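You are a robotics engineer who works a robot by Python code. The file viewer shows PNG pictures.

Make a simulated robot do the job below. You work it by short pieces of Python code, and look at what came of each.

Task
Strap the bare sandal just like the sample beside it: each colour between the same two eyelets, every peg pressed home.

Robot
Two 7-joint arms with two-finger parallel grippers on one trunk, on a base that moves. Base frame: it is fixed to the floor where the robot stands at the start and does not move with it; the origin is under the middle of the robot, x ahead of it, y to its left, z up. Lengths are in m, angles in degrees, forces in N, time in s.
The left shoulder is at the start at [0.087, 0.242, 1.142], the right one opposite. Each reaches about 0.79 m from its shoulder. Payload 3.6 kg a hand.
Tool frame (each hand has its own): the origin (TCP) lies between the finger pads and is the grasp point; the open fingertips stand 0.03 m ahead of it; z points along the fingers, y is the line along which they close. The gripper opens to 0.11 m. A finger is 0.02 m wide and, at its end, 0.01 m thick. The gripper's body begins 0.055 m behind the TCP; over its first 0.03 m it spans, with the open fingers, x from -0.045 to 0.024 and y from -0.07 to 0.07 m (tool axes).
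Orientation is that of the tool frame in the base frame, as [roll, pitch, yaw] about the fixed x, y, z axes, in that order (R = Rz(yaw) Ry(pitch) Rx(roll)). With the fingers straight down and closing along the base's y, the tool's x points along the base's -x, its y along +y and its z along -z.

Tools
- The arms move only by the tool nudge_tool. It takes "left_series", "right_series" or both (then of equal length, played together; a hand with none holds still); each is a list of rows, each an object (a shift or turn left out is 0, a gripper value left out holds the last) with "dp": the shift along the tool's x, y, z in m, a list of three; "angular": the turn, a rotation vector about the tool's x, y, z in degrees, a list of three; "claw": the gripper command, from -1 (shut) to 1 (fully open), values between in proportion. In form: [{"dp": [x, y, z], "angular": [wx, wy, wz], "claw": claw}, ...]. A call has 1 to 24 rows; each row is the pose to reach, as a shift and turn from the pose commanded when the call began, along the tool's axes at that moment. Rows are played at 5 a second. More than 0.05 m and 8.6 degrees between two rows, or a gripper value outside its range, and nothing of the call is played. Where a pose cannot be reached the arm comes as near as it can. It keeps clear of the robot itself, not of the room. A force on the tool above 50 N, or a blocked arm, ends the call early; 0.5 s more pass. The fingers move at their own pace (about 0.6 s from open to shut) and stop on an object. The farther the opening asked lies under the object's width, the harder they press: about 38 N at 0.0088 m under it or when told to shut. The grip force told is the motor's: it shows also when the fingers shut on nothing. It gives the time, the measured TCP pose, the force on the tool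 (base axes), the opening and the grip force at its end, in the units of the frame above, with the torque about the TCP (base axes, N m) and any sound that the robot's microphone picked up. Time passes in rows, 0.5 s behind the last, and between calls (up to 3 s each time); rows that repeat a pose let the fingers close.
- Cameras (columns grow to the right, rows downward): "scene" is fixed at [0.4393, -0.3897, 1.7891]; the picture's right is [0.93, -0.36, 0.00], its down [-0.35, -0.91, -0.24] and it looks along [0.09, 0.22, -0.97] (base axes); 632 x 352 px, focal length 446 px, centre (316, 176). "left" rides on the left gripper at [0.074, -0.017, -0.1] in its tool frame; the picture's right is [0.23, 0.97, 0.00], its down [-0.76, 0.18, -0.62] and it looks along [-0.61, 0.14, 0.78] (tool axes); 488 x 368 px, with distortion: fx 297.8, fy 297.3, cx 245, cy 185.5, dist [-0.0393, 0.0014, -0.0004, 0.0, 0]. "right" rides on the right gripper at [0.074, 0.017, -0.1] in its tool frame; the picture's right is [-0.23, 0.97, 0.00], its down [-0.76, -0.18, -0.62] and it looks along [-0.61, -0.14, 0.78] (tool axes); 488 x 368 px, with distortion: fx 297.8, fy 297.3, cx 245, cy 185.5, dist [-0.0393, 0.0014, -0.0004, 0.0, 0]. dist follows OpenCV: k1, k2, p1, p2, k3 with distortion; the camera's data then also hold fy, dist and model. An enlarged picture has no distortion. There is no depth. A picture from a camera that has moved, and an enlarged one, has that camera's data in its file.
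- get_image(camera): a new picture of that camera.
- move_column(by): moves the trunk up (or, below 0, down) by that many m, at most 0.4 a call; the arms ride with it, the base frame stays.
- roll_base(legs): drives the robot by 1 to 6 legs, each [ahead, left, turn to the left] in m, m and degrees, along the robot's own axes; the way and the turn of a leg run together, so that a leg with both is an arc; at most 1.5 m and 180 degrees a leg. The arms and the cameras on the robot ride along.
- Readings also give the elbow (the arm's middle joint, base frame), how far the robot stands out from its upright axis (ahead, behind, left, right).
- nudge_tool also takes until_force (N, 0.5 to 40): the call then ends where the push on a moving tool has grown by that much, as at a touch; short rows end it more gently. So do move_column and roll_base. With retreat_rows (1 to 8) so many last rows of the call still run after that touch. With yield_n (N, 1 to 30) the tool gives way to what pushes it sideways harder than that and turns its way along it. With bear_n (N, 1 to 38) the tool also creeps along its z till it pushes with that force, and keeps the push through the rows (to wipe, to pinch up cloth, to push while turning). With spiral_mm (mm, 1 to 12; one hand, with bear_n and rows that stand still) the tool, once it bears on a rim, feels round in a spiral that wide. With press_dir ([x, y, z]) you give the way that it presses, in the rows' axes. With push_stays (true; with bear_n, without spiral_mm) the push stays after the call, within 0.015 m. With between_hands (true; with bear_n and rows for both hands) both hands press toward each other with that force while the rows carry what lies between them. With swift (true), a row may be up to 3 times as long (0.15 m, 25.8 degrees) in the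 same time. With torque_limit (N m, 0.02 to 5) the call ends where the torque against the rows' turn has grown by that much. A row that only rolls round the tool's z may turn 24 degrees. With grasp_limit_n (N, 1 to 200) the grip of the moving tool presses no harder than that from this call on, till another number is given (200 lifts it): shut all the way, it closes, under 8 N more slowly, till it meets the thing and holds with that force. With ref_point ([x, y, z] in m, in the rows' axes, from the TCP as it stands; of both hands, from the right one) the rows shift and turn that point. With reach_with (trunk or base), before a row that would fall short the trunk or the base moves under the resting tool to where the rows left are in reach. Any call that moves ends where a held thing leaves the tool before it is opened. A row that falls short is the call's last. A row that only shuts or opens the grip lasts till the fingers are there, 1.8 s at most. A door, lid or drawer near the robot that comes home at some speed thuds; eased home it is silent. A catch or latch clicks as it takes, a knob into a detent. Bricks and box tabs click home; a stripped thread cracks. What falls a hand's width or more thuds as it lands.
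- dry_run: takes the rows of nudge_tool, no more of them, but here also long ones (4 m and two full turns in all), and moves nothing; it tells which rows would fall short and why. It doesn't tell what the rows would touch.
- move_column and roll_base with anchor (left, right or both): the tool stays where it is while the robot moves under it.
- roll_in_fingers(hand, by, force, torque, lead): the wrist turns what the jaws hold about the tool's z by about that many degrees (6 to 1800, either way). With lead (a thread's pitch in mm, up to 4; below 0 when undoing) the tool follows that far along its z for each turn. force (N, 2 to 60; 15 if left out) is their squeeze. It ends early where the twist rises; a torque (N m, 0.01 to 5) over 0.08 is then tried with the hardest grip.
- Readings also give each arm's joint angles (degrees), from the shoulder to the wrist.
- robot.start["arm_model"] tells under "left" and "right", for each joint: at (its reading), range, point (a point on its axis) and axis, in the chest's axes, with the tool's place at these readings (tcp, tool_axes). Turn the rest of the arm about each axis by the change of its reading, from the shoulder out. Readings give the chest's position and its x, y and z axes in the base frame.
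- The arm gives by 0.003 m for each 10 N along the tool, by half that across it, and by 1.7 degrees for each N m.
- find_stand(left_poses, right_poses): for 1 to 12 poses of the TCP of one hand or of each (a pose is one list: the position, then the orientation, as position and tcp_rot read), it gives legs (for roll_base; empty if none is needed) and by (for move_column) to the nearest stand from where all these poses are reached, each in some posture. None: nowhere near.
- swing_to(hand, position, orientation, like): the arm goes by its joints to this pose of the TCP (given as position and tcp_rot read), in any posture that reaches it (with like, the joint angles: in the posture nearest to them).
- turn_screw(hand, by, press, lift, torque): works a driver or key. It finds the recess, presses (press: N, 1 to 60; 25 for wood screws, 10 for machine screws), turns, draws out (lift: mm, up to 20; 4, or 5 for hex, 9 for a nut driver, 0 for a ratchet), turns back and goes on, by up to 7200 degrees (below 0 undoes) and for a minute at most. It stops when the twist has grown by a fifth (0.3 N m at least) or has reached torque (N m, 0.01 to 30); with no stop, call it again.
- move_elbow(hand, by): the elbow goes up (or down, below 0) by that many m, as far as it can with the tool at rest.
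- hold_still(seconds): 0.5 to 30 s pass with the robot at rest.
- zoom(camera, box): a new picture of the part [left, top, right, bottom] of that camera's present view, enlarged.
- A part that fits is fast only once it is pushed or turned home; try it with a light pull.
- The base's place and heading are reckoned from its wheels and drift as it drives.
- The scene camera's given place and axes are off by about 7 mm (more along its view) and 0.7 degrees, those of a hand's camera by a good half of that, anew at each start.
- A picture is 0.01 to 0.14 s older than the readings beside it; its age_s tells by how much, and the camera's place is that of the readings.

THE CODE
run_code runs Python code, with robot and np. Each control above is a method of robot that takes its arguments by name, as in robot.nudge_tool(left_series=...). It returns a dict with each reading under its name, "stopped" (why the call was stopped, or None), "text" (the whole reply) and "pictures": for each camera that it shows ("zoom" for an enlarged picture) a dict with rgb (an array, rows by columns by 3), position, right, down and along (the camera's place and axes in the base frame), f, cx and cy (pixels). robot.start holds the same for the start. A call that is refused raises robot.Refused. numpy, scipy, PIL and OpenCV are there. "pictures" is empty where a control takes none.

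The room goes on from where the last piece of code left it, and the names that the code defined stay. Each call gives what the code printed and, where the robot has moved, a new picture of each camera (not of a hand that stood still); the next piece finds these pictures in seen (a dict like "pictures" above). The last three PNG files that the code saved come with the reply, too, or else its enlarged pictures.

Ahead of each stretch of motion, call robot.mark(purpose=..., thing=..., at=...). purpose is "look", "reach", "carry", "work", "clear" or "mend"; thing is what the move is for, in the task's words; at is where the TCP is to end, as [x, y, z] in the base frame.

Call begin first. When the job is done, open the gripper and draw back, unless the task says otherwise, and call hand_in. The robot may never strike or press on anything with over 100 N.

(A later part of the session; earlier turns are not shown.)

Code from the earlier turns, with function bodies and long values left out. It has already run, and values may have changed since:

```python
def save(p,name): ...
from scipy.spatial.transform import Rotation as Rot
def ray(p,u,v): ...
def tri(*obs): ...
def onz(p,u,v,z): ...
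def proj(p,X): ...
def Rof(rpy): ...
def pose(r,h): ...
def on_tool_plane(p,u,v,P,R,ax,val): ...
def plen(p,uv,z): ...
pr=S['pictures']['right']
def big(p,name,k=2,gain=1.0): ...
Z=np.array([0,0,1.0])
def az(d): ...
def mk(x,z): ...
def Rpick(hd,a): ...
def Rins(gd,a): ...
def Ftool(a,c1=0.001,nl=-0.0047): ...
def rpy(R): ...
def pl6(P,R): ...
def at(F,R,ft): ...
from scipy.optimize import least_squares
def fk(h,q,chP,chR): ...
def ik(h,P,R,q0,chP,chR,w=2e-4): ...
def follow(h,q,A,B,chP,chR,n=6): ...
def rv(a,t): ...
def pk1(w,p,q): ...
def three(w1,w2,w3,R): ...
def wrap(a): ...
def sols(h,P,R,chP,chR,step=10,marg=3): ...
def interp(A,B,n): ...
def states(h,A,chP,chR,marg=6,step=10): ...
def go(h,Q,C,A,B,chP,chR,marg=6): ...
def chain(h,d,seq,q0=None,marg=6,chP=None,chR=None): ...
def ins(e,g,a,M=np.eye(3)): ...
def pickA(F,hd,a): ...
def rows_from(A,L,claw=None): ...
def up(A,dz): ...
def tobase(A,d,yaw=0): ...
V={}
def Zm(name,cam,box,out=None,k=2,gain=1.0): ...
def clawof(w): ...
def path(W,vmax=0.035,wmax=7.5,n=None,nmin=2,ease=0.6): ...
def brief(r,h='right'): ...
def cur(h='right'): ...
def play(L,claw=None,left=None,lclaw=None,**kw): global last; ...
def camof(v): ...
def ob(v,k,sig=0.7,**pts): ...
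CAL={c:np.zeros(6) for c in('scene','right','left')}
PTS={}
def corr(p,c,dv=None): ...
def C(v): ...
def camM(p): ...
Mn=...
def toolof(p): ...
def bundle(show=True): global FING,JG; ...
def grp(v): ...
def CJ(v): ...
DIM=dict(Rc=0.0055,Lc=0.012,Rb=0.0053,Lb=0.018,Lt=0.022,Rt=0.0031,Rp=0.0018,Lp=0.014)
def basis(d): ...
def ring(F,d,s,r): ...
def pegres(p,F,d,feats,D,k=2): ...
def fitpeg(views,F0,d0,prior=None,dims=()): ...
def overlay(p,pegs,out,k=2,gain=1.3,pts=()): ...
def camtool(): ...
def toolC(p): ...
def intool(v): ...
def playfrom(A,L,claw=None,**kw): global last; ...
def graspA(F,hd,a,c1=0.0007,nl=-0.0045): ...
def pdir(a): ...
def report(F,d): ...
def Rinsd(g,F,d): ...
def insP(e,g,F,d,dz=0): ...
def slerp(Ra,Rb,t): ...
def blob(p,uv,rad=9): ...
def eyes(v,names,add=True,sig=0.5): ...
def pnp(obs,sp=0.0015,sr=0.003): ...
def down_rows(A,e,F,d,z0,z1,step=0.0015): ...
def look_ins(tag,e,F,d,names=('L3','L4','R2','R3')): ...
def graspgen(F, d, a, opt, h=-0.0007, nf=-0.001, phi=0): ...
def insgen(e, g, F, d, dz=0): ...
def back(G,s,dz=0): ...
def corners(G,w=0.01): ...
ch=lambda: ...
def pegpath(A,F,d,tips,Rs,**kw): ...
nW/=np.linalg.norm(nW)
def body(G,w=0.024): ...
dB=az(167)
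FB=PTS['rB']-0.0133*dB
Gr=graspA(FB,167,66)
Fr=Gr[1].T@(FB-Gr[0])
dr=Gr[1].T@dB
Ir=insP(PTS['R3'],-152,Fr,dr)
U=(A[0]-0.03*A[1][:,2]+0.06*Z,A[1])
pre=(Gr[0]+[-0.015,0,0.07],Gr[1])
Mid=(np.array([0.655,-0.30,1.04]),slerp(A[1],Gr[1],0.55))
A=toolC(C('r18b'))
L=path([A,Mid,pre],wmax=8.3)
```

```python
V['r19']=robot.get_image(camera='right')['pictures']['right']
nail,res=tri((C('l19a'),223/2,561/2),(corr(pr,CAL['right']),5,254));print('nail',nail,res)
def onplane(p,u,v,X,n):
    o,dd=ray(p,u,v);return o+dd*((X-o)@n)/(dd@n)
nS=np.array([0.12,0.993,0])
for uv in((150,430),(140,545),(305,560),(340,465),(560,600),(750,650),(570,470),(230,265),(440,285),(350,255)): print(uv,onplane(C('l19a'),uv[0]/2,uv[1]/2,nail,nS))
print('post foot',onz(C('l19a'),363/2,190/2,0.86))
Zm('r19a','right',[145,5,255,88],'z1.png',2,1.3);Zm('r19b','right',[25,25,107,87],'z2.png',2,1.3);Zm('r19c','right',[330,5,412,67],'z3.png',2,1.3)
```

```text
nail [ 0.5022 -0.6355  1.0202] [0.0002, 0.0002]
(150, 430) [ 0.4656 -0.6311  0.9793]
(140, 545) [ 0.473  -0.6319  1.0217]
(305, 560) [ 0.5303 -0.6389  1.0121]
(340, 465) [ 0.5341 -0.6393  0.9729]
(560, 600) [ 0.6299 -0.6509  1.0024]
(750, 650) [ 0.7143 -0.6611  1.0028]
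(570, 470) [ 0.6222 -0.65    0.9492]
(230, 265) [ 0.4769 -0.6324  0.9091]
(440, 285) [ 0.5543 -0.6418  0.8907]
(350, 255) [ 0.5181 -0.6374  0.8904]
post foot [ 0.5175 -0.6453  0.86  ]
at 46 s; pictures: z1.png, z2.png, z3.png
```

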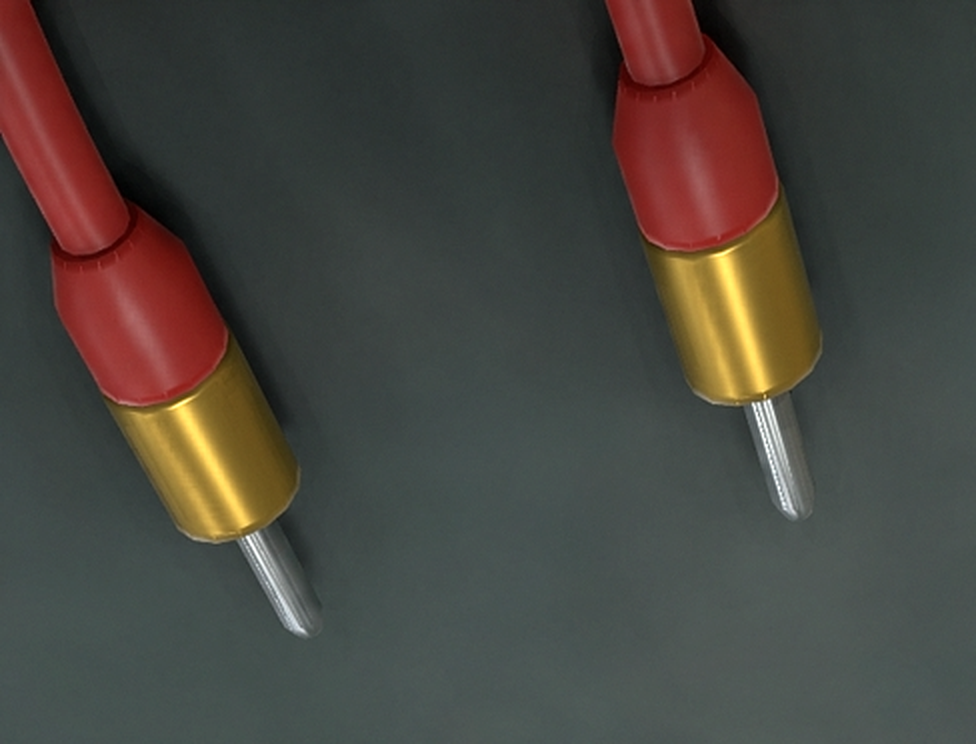

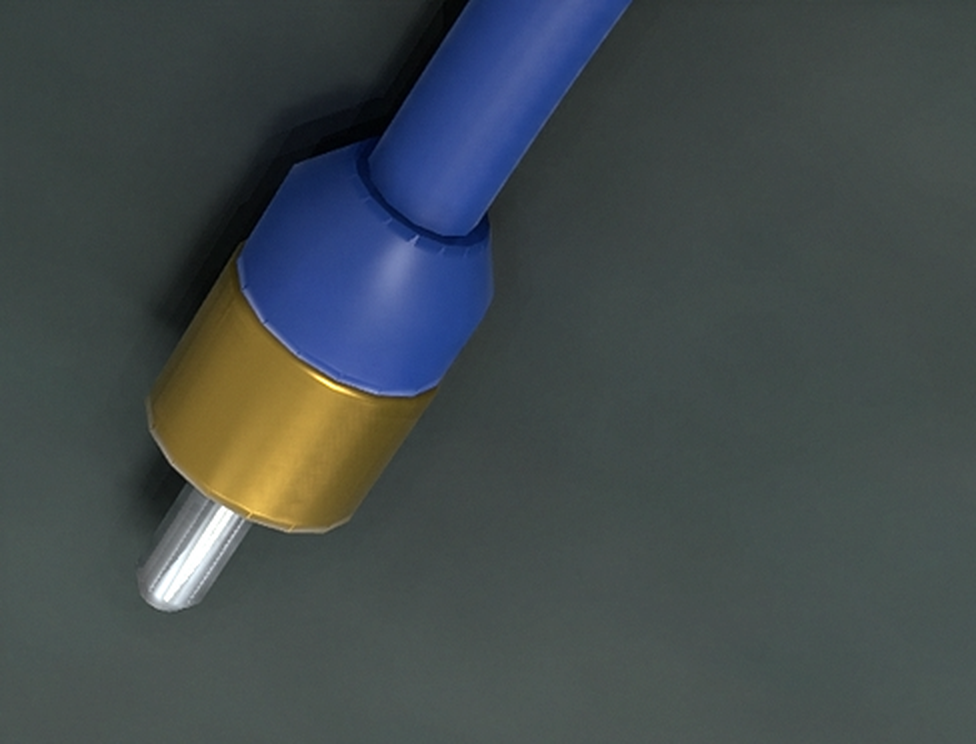

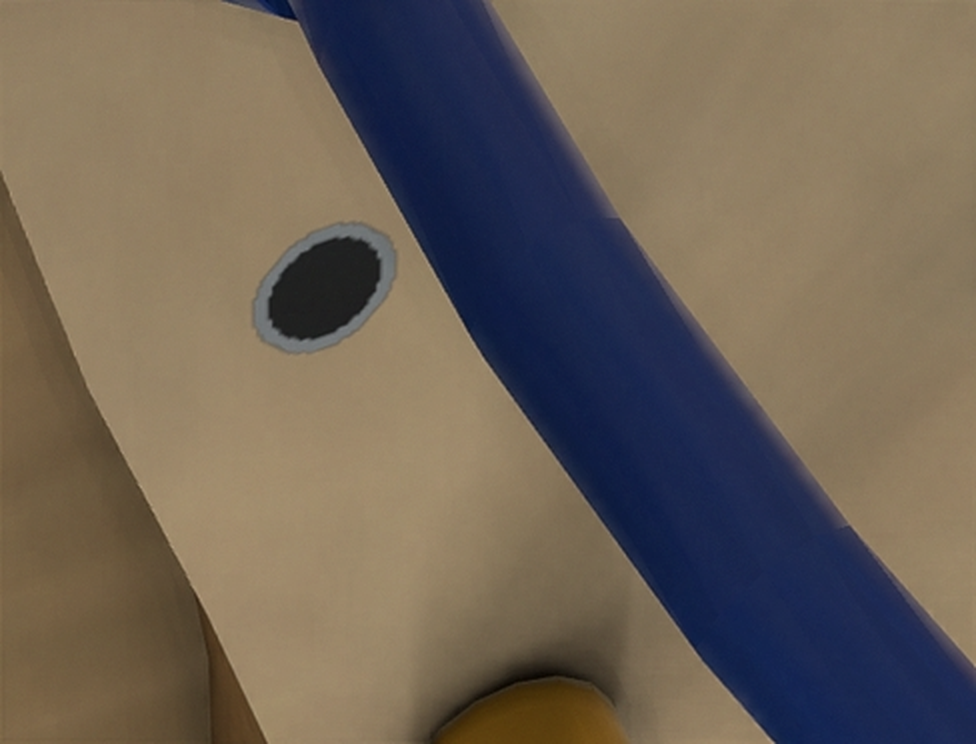

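```python
ob('r19a',2,1.5,rA=(304,625),rB=(796,508));ob('r19b',2,2.5,bA=(166,590));ob('r19c',2,1.0,sL2=(324,288))
bundle(False);print(CAL['right']*1e3,JG['r19']*1e3,PTS['rB'],PTS['rA'],PTS['bA'])
f19=dict(cs=[(647,260),(683,370),(785,205),(818,320)],r1=[(700,250),(745,235),(660,245)],r0=[(735,405),(790,388),(705,399)],ps=[(752,430),(797,420),(768,485),(809,470)],tip=[(799,521)],r3=[(660,101)])
f2b=dict(cs=[(400,542),(510,518),(410,703),(520,673)],r1=[(567,590)],r0=[(398,640),(336,600)],tip=[(155,684)],r3=[(710,555)],ps=[(250,632),(250,685)])
FB,dB,_=fitpeg([(CJ('r19a'),f19,1e-4),(CJ('r2b'),f2b,2e-4)],FB,dB)
overlay(CJ('r19a'),[(FB,dB)],'z1.png')
hd=np.degrees(np.arctan2(dB[1],dB[0]));Gr=graspA(FB,hd,66,c1=0.0007,nl=-0.0043)
A=toolC(CJ('r19a'));print(Gr[0]-A[0],max((v@nW).max() for v in body(Gr).values()))
L=path([A,(Gr[0]+[-0.002,0,0.025],Gr[1]),up(Gr,0.005)],vmax=0.016);playfrom(A,L+[L[-1]])
Zm('r20a','right',[195,85,305,168]);overlay(C('r20a'),[(FB,dB)],'z2.png',gain=1.4)
Zm('r20b','right',[10,70,200,213],'z3.png',2,1.4)
```

```text
[-0.6616  5.4215 -7.344   3.4485  4.0463  7.373 ] [ 1.368   0.7334 -0.6575 -0.3894  0.4479 -0.3631] [ 0.641  -0.1743  0.8568] [ 0.6496 -0.1354  0.8558] [ 0.6966 -0.0572  0.8567]
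F [ 0.6539 -0.1773  0.8567] d [-0.9763  0.2154  0.0202] az 167.6 el 1.2 sd mm [0.1  0.05 0.13] deg [0.4 0.4] rms [0.12, 0.35] {}
[ 0.0141 -0.0011 -0.0696] 0.8392147911653088
t 47.9 stopped None | right [0.6739, -0.1845, 0.8913] [179.9, 24.0, -12.4] F [0.4, 0.7, 0.2] T [0.0, 0.01, 0.03] w 0.0277 g 0.0 q [92.5, 28.2, -88.1, 68.1, -120.4, 123.8, 10.2] el [0.5108, -0.3617, 1.0898]
  > right joints allow a turn about the tool's z of: [180.0, -180.0]
at 48 s; pictures: scene, right, z1.png, z2.png, z3.png
```

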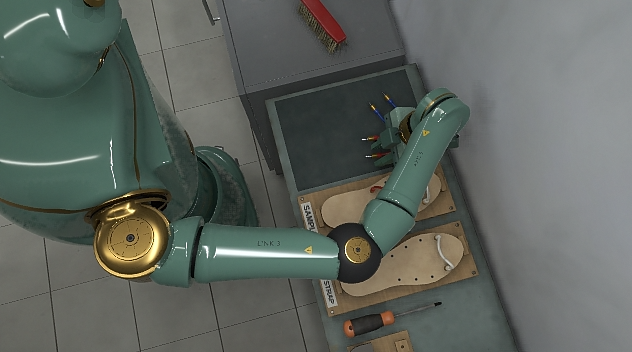

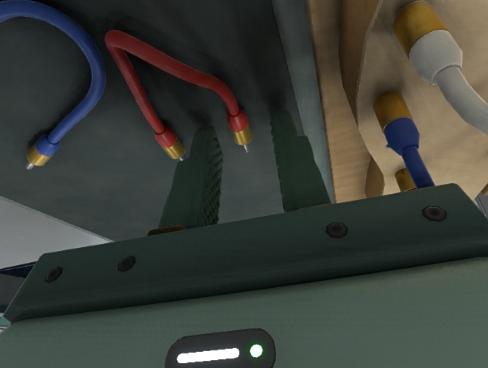

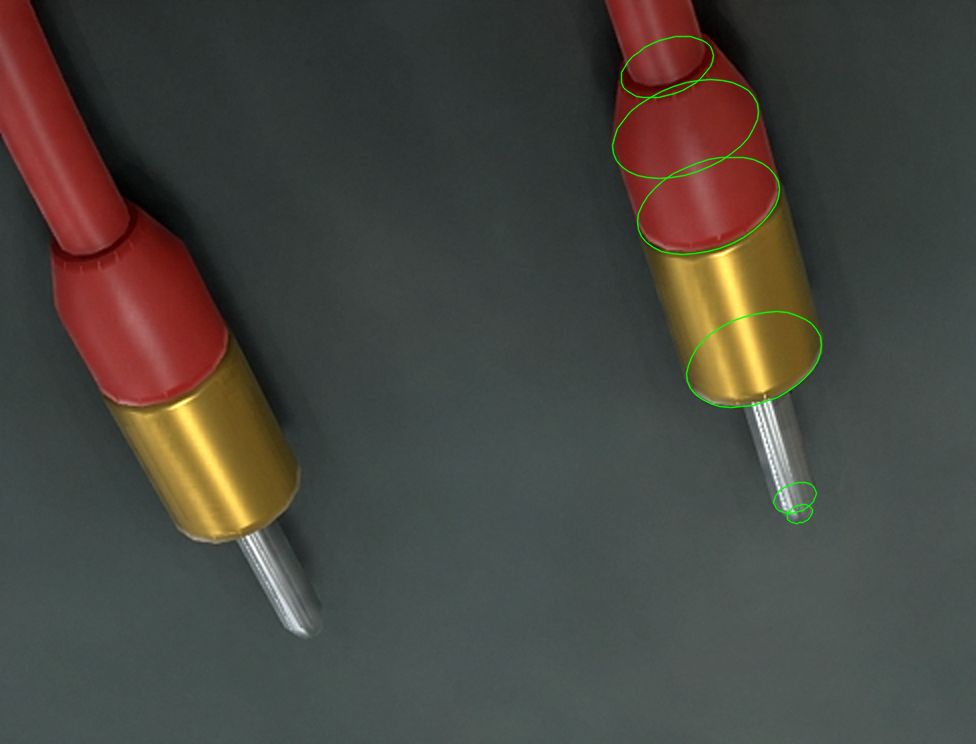

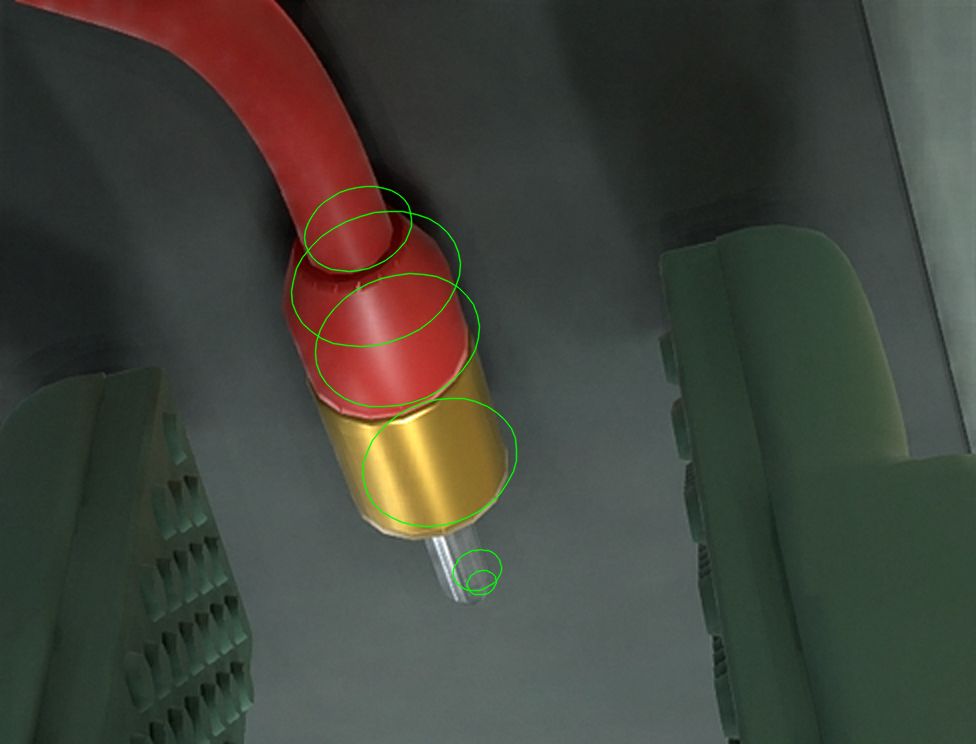

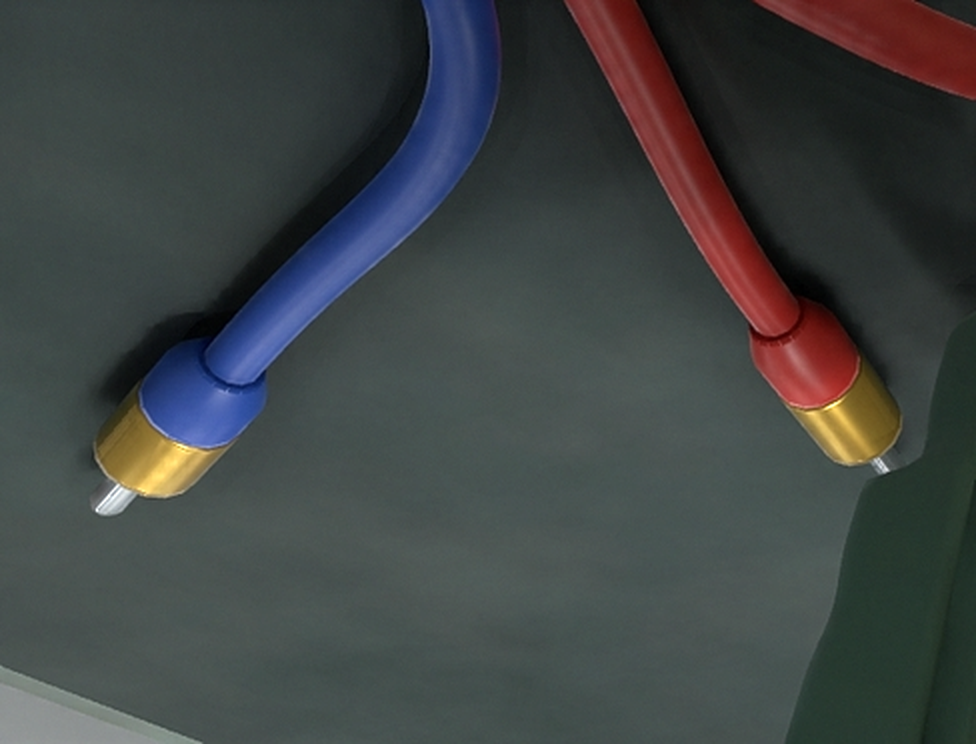

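```python
f20=dict(cs=[(318,405),(355,500),(474,345),(502,440)],r1=[(385,416),(430,402),(345,411),(460,365)],r0=[(420,540),(470,522),(380,530)],ps=[(433,560),(474,545)],tip=[(468,604)],r3=[(345,290)])
def camfit(v,pegs,obs,sp=0.0012,sr=0.003):
    def f(x):
        r=[pegres(corr(C(vv),x),F,d,ft,DIM)/1.5e-4 for vv,F,d,ft in pegs]+[(proj(corr(C(vv),x),PTS[n])-np.array(uv))/s for vv,n,uv,s in obs]
        return np.concatenate(r+[x[:3]/sp,x[3:]/sr])
    s=least_squares(f,np.zeros(6),x_scale=1e-3,loss='soft_l1',f_scale=2);JG[grp(v)]=s.x
    print('jit',(s.x[:3]*1e3).round(1),np.degrees(s.x[3:]).round(2),'res',s.fun[:-6].round(1));return toolC(corr(C(v),s.x))
A=camfit('r20a',[('r20a',FB,dB,f20)],[('r20b','bA',(106/2,501/2),1.2)])
Gr=graspA(FB,hd,66,c1=0.0009,nl=-0.0045);print(Gr[0]-A[0])
playfrom(A,[up(Gr,0.002),Gr,Gr,Gr,Gr],[clawof(0.024),clawof(0.018),-1,-1,-1])
Zm('r21a','right',[195,95,305,178],'z1.png',2,1.5)
```

```text
jit [ 0.5 -0.6 -1. ] [ 0.05  0.06 -0.19] res [-0.3  0.   1.   0.6  1.1  0.1  1.6  0.8 -1.5 -0.7 -0.8 -0.  -2.6 -0.6
 -1.2 -0.2  0.6]
[ 0.0011  0.0023 -0.0065]
t 49.5 stopped None | right [0.6753, -0.183, 0.8837] [179.7, 24.1, -12.9] F [0.3, 0.6, 0.8] T [0.03, 0.02, -0.04] w 0.0089 g 38.0 q [91.9, 27.3, -88.3, 66.7, -120.5, 123.4, 10.1] el [0.5101, -0.3567, 1.0888]
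  > right joints allow a turn about the tool's z of: [180.0, -180.0]
at 50 s; pictures: scene, right, z1.png
```

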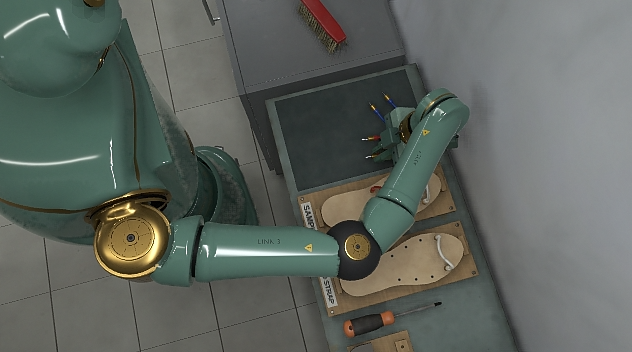

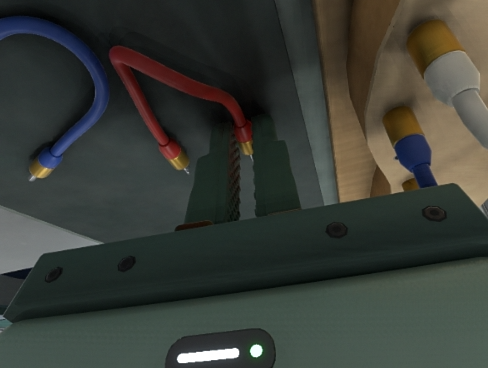

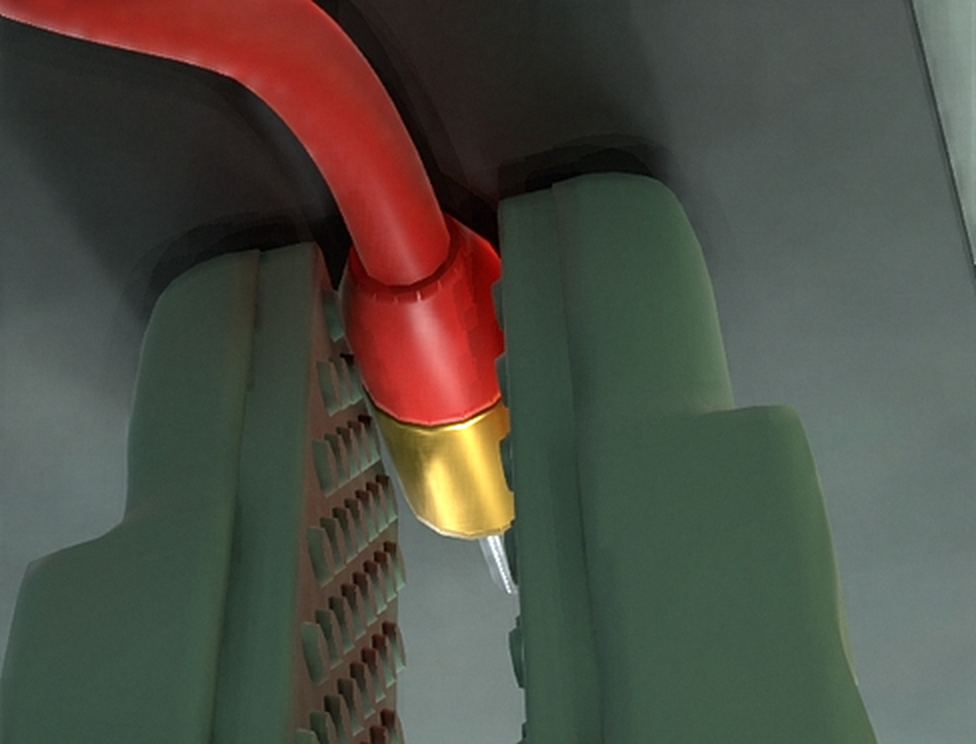

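```python
f21=dict(cs=[(380,432),(405,500)],r1=[(440,425),(480,413),(395,418)],r0=[(470,538),(435,531),(503,528)],ps=[(486,555),(495,578)],tip=[(512,595)],r3=[(400,303)],r2=[(343,295),(490,243)])
F0=Gr[1].T@(FB-Gr[0]);d0=Gr[1].T@dB
Fh,dh,_=fitpeg([(intool('r21a'),f21,1e-4)],F0,d0,prior=lambda F,d:np.r_[F[1]/0.0002,d[1]/0.01,(F-F0)[[0,2]]/0.001,(d-d0)[[0,2]]/0.02]);report(Fh,dh);print(F0)
overlay(intool('r21a'),[(Fh,dh)],'z1.png',gain=1.5)
A=toolC(C('r21a'));I=insgen(PTS['R3'],-162,Fh,dh)
W=[A,(A[0]+[-0.008,0.003,0.05],slerp(A[1],I[1],0.04)),(np.array([0.655,-0.2,1.05]),slerp(A[1],I[1],0.3)),(np.array([0.64,-0.34,1.08]),slerp(A[1],I[1],0.7)),(I[0]+[0,0.005,0.11],slerp(A[1],I[1],0.97)),up(I,0.055)]
L=path(W,wmax=8.3,vmax=0.04);print(len(L))
def clear(L):
    B=[body(X,0.01) for X in L];print('wall',max((v@nW).max() for b in B for v in b.values()).round(3),'ymin',min(v[:,1].min() for b in B for v in b.values()).round(3))
clear(L+[I]);print(robot.dry_run(right_series=rows_from(A,L[:23]+[I]))['text'])
```

```text
F [-0.0098  0.0001  0.0335] d [-0.9155 -0.0001  0.4024] az -180.0 el 23.7 sd mm [0.48 0.12 0.77] deg [0.4 0.3] rms [0.13] {}
a 66.3  side tilt -0.0 | +x corner h -19.3 n -4.6 | -x corner h -1.5 n 3.2
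[-0.0093 -0.      0.0337]
18
wall 0.839 ymin -0.574
every row is in reach
at 50 s; pictures: scene, z1.png
```

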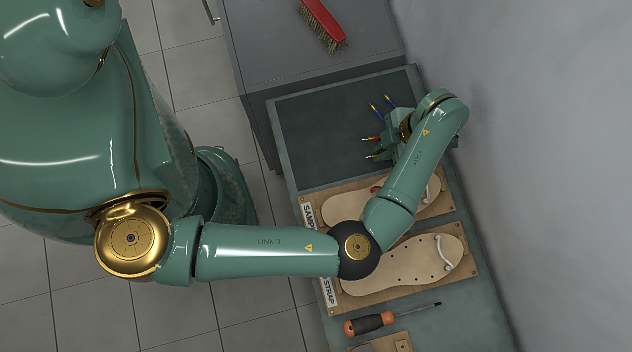

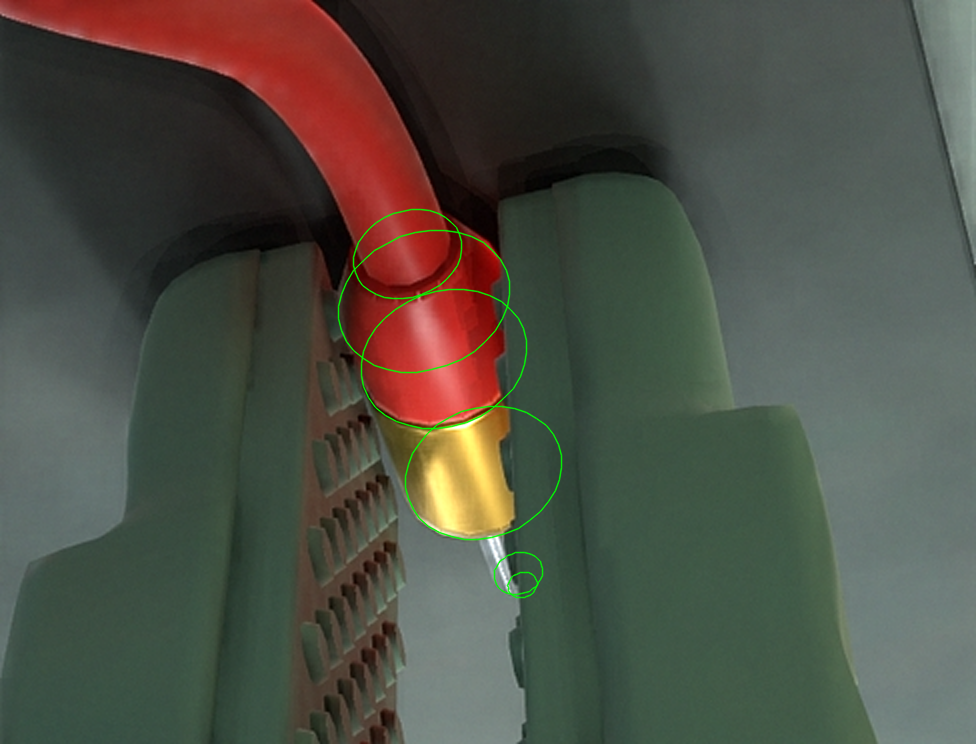

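```python
W=[A,(A[0]+[-0.008,0.003,0.05],slerp(A[1],I[1],0.04)),(np.array([0.655,-0.19,1.06]),slerp(A[1],I[1],0.33)),(np.array([0.64,-0.33,1.095]),slerp(A[1],I[1],0.72)),(I[0]+[0,0.008,0.125],slerp(A[1],I[1],0.97)),up(I,0.065)]
L=path(W,wmax=8.3,vmax=0.036);print(len(L))
robot.mark(purpose='carry',thing='red strap, first peg to the third right eyelet',at=[float(x) for x in I[0]])
playfrom(A,L+[L[-1]])
Zm('r22b','right',[60,30,360,256],'z1.png',2,1.1)
Zm('l22a','left',[145,140,240,212],'z2.png',2,1.3)
Zm('s22a','scene',[385,225,480,290],'z3.png',2,1.1)
```

```text
21
t 54.2 stopped None | right [0.6332, -0.4626, 0.9751] [179.7, -66.2, 17.9] F [-0.9, 0.0, 0.4] T [-0.08, 0.02, -0.03] w 0.0089 g 38.4 q [85.4, 101.0, -92.7, 114.6, -69.9, 7.9, -30.3] el [0.1984, -0.5556, 1.1428]
  > right joints allow a turn about the tool's z of: [340.0, -150.0]
at 54 s; pictures: scene, right, z1.png, z2.png, z3.png
```

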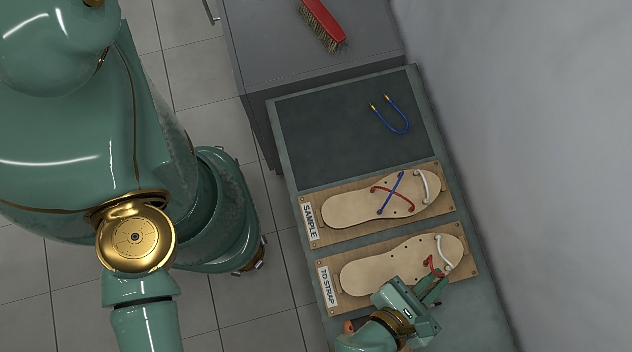

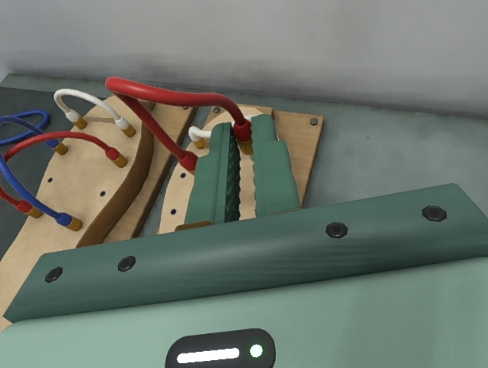

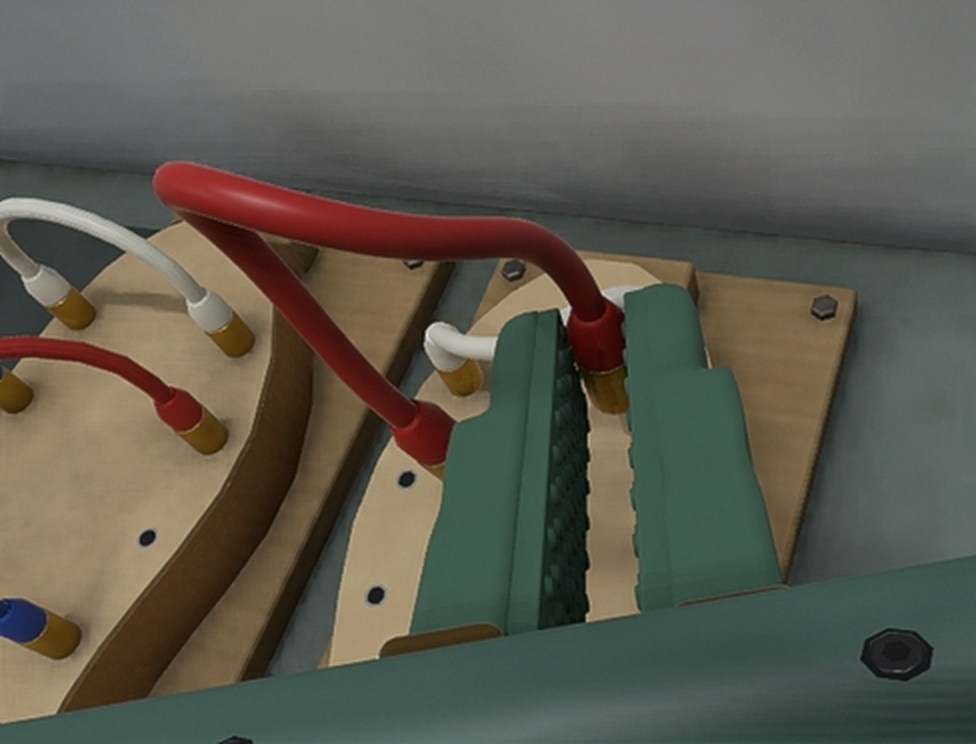

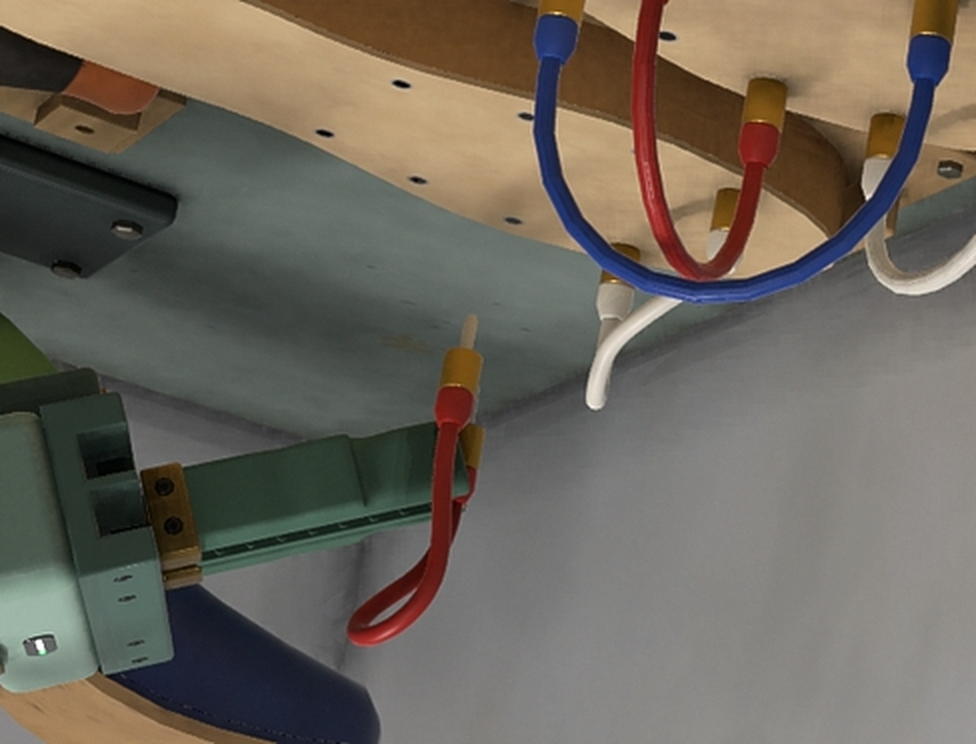

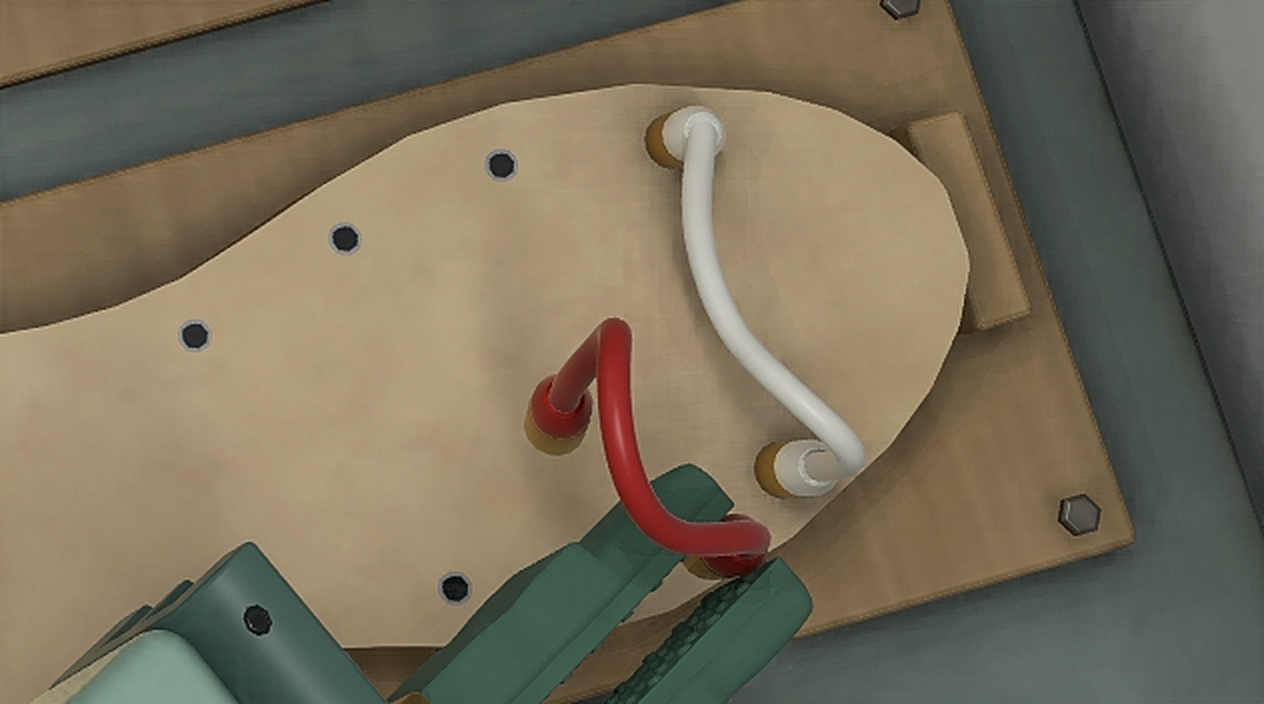

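```python
ob('r22b',2,0.6,L3=(407,479),L2=(376,595),sR2=(147,538));ob('r22b',2,1.0,bL=(513,268),bR=(825,305))
eyes('l22a',['L1','R1','R2','R3','sR2'],sig=0.6);eyes('s22a',['L1','L2','L3','R2'])
bundle(False)
Zm('l22b','left',[170,160,215,194]);big(V['l22b'],'z1.png',2,1.4)
A=toolC(CJ('r22b'));Fw=A[0]+A[1]@Fh;dw=A[1]@dh;print('held',Fw-PTS['R3'],dw)
fl=dict(cs=[(443,362),(440,382),(482,358),(478,385)],r0=[(462,349)],r1=[(458,387)],tip=[(472,315)],ax=[(469,332),(450,422)])
fs=dict(r0=[(556,455),(536,447),(578,445),(526,423)],r1=[(560,437),(540,428),(580,430)],r2=[(560,377),(590,402),(534,392)])
Ff,df,_=fitpeg([(CJ('l22a'),fl,2e-4),(CJ('s22a'),fs,3e-4)],Fw+[-0.02,0.03,-0.008],-Z)
print('free-held',Ff-Fw,'tips',Ff+df*DIM['Lp']-Fw-dw*DIM['Lp'])
overlay(CJ('l22b'),[(Ff,df),(Fw,dw)],'z1.png');overlay(CJ('s22a'),[(Ff,df),(Fw,dw)],'z2.png',gain=1.1);overlay(CJ('r22b'),[(Ff,df),(Fw,dw)],'z3.png',gain=1.1)
```

```text
L1 [200.8  42.2] off mm [-0.5 -2. ] size mm [4.8 2.1]
R1 [161.7  66.6] off mm [-1.1 -2.1] size mm [4.5 1.7]
R2 [209.2  90.3] off mm [-0.5 -2. ] size mm [4.6 2.3]
R3 [256.7 110.6] off mm [-0.5 -2. ] size mm [4.6 1.7]
L1 [ 97.4 168. ] off mm [-0.   0.1] size mm [4.9 4.5]
L2 [172.7 119.5] off mm [0. 0.] size mm [4.9 4.9]
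L3 [250.9  82.8] off mm [0.  0.1] size mm [4.6 4.6]
R2 [227.6 294.2] off mm [-0.   0.1] size mm [4.9 4.9]
held [-0.0026  0.0008  0.0647] [-0.0043 -0.0012 -1.    ]
F [ 0.6458 -0.4253  0.9416] d [ 0.0759 -0.2069 -0.9754] az -69.8 el -77.3 sd mm [0.12 0.2  0.15] deg [0.7 0.7] rms [0.13, 0.32] {}
free-held [-0.0131  0.028  -0.0103] tips [-0.012   0.0252 -0.01  ]
at 54 s; pictures: z1.png, z2.png, z3.png
```

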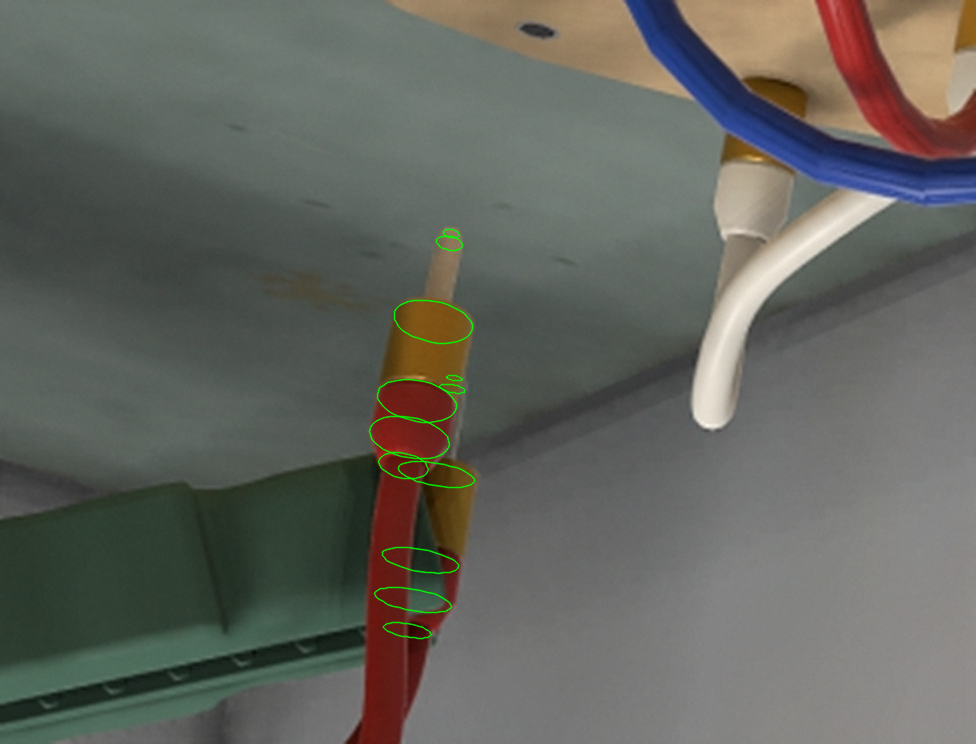

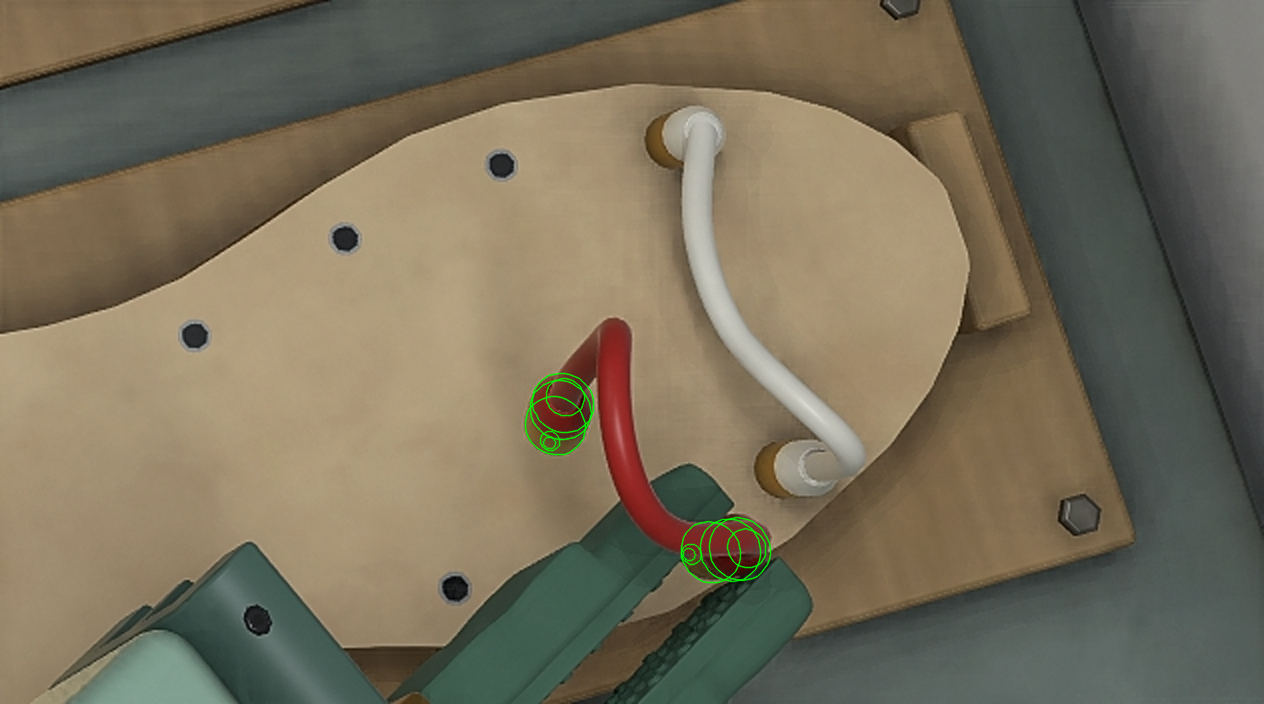

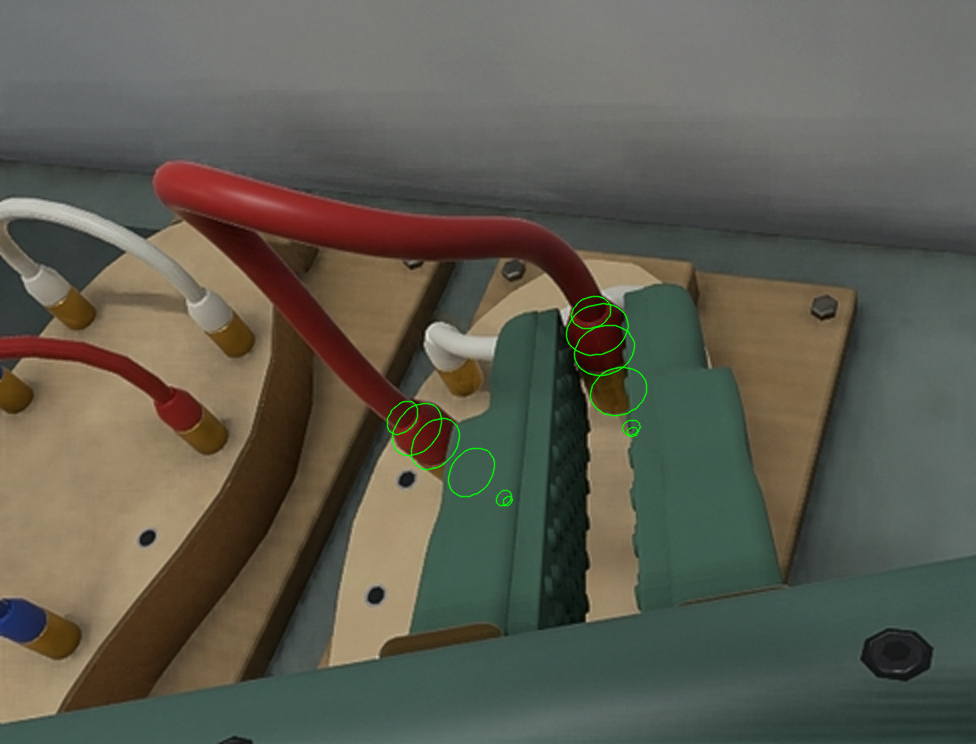

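```python
tf=A[1].T@(Ff+df*DIM['Lp']-A[0]);H1=(PTS['L1']+0.003*Z-A[1]@tf,A[1]);I=insgen(PTS['R3'],-162,Fh,dh)
for nm,X in(('now',A),('H1',H1),('I',I)):
    print(nm,X[0])
    for q,e in sols('right',*X,ch()['chP'],ch()['chR'],step=8):
        if e[1]<-0.45 and q[5]>0 and q[0]>-30 and q[2]<60 and e[2]<1.2: print('  ',q.round(0),e.round(3))
print(robot.dry_run(right_series=rows_from(A,interp(A,H1,5)+interp(H1,up(I,0.016),4)+[I]))['text'])
```

```text
now [ 0.6334 -0.4613  0.9745]
   [ -14.   60.   32.  114. -109.   46.  -29.] [ 0.184 -0.52   0.995]
   [  -8.   54.   31.  114. -114.   54.  -33.] [ 0.191 -0.505  0.967]
   [  -2.   49.   32.  114. -120.   62.  -38.] [ 0.202 -0.487  0.942]
   [   3.   43.   33.  114. -125.   70.  -42.] [ 0.215 -0.468  0.919]
   [  43.  103.  -58.  114.   46.    4. -140.] [ 0.212 -0.552  1.182]
   [ 74. 100. -83. 114. -60.   6. -38.] [ 0.2   -0.555  1.152]
   [ 109.  101. -112.  114.  -83.   13.  -22.] [ 0.19  -0.554  1.121]
   [ 133.  105. -131.  114.  -92.   21.  -21.] [ 0.183 -0.55   1.089]
   [ 148.  110. -141.  114.  -99.   29.  -23.] [ 0.18  -0.543  1.057]
   [ -22.   65.   34.  114. -104.   37.  -26.] [ 0.181 -0.533  1.025]
H1 [ 0.591  -0.4222  0.9365]
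   [ -27.   55.   34.  124. -116.   37.  -21.] [ 0.139 -0.507  0.99 ]
   [ -21.   49.   33.  124. -119.   45.  -27.] [ 0.142 -0.489  0.96 ]
   [ -16.   43.   34.  124. -122.   54.  -33.] [ 0.148 -0.469  0.933]
   [ 49. 104. -72. 124. 113.  14. 143.] [ 0.201 -0.552  1.179]
   [ 78. 103. -97. 124. 139.   7. 117.] [ 0.182 -0.553  1.15 ]
   [ 105.  105. -118.  124. -150.    7.   43.] [ 0.167 -0.55   1.119]
   [ 123.  109. -132.  124. -121.   13.    7.] [ 0.154 -0.544  1.086]
   [ 136.  114. -140.  124. -115.   21.   -6.] [ 0.145 -0.535  1.054]
I [ 0.6359 -0.4622  0.9097]
   [ -13.   56.   23.  109. -104.   37.  -38.] [ 0.181 -0.509  0.976]
   [  -9.   51.   24.  109. -110.   45.  -41.] [ 0.184 -0.491  0.949]
   [  -5.   45.   26.  109. -115.   53.  -45.] [ 0.191 -0.472  0.925]
   [  -1.   39.   29.  109. -121.   61.  -49.] [ 0.201 -0.452  0.904]
   [ 107.   96. -124.  109.   34.    4. -138.] [ 0.216 -0.555  1.119]
   [-23.  68.  22. 109. -92.  22. -33.] [ 0.185 -0.536  1.032]
   [-17.  62.  22. 109. -99.  29. -35.] [ 0.182 -0.524  1.003]
every row is in reach
at 54 s; pictures: scene
```

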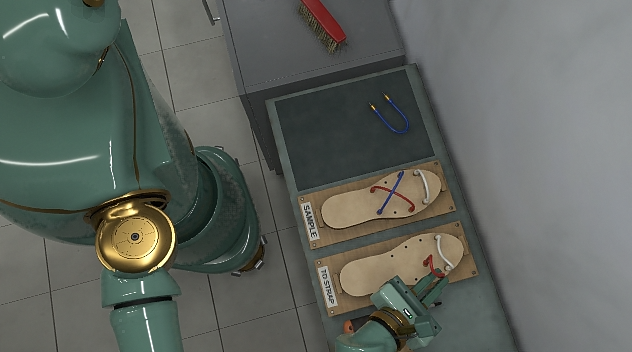

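```python
robot.mark(purpose='carry',thing='red strap, free peg to the first left eyelet',at=[float(x) for x in H1[0]])
L=path([A,(H1[0]+[0.006,-0.005,0.014],A[1]),H1],vmax=0.012);print(len(L));playfrom(A,L+[L[-1]])
Zm('r23b','right',[60,20,360,246],'z1.png',2,1.1)
Zm('l23a','left',[150,125,232,187],'z2.png',2,1.4)
Zm('s23a','scene',[360,225,460,285],'z3.png',2,1.1)
```

```text
7
t 56.0 stopped None | right [0.5906, -0.4232, 0.9379] [-180.0, -66.1, 18.2] F [0.1, -0.2, 0.1] T [-0.02, 0.03, 0.01] w 0.0089 g 37.8 q [49.7, 102.4, -75.1, 123.0, -64.4, -14.6, -26.4] el [0.2013, -0.5545, 1.1821]
  > right joints allow a turn about the tool's z of: [350.0, -200.0]
at 56 s; pictures: scene, right, z1.png, z2.png, z3.png
```

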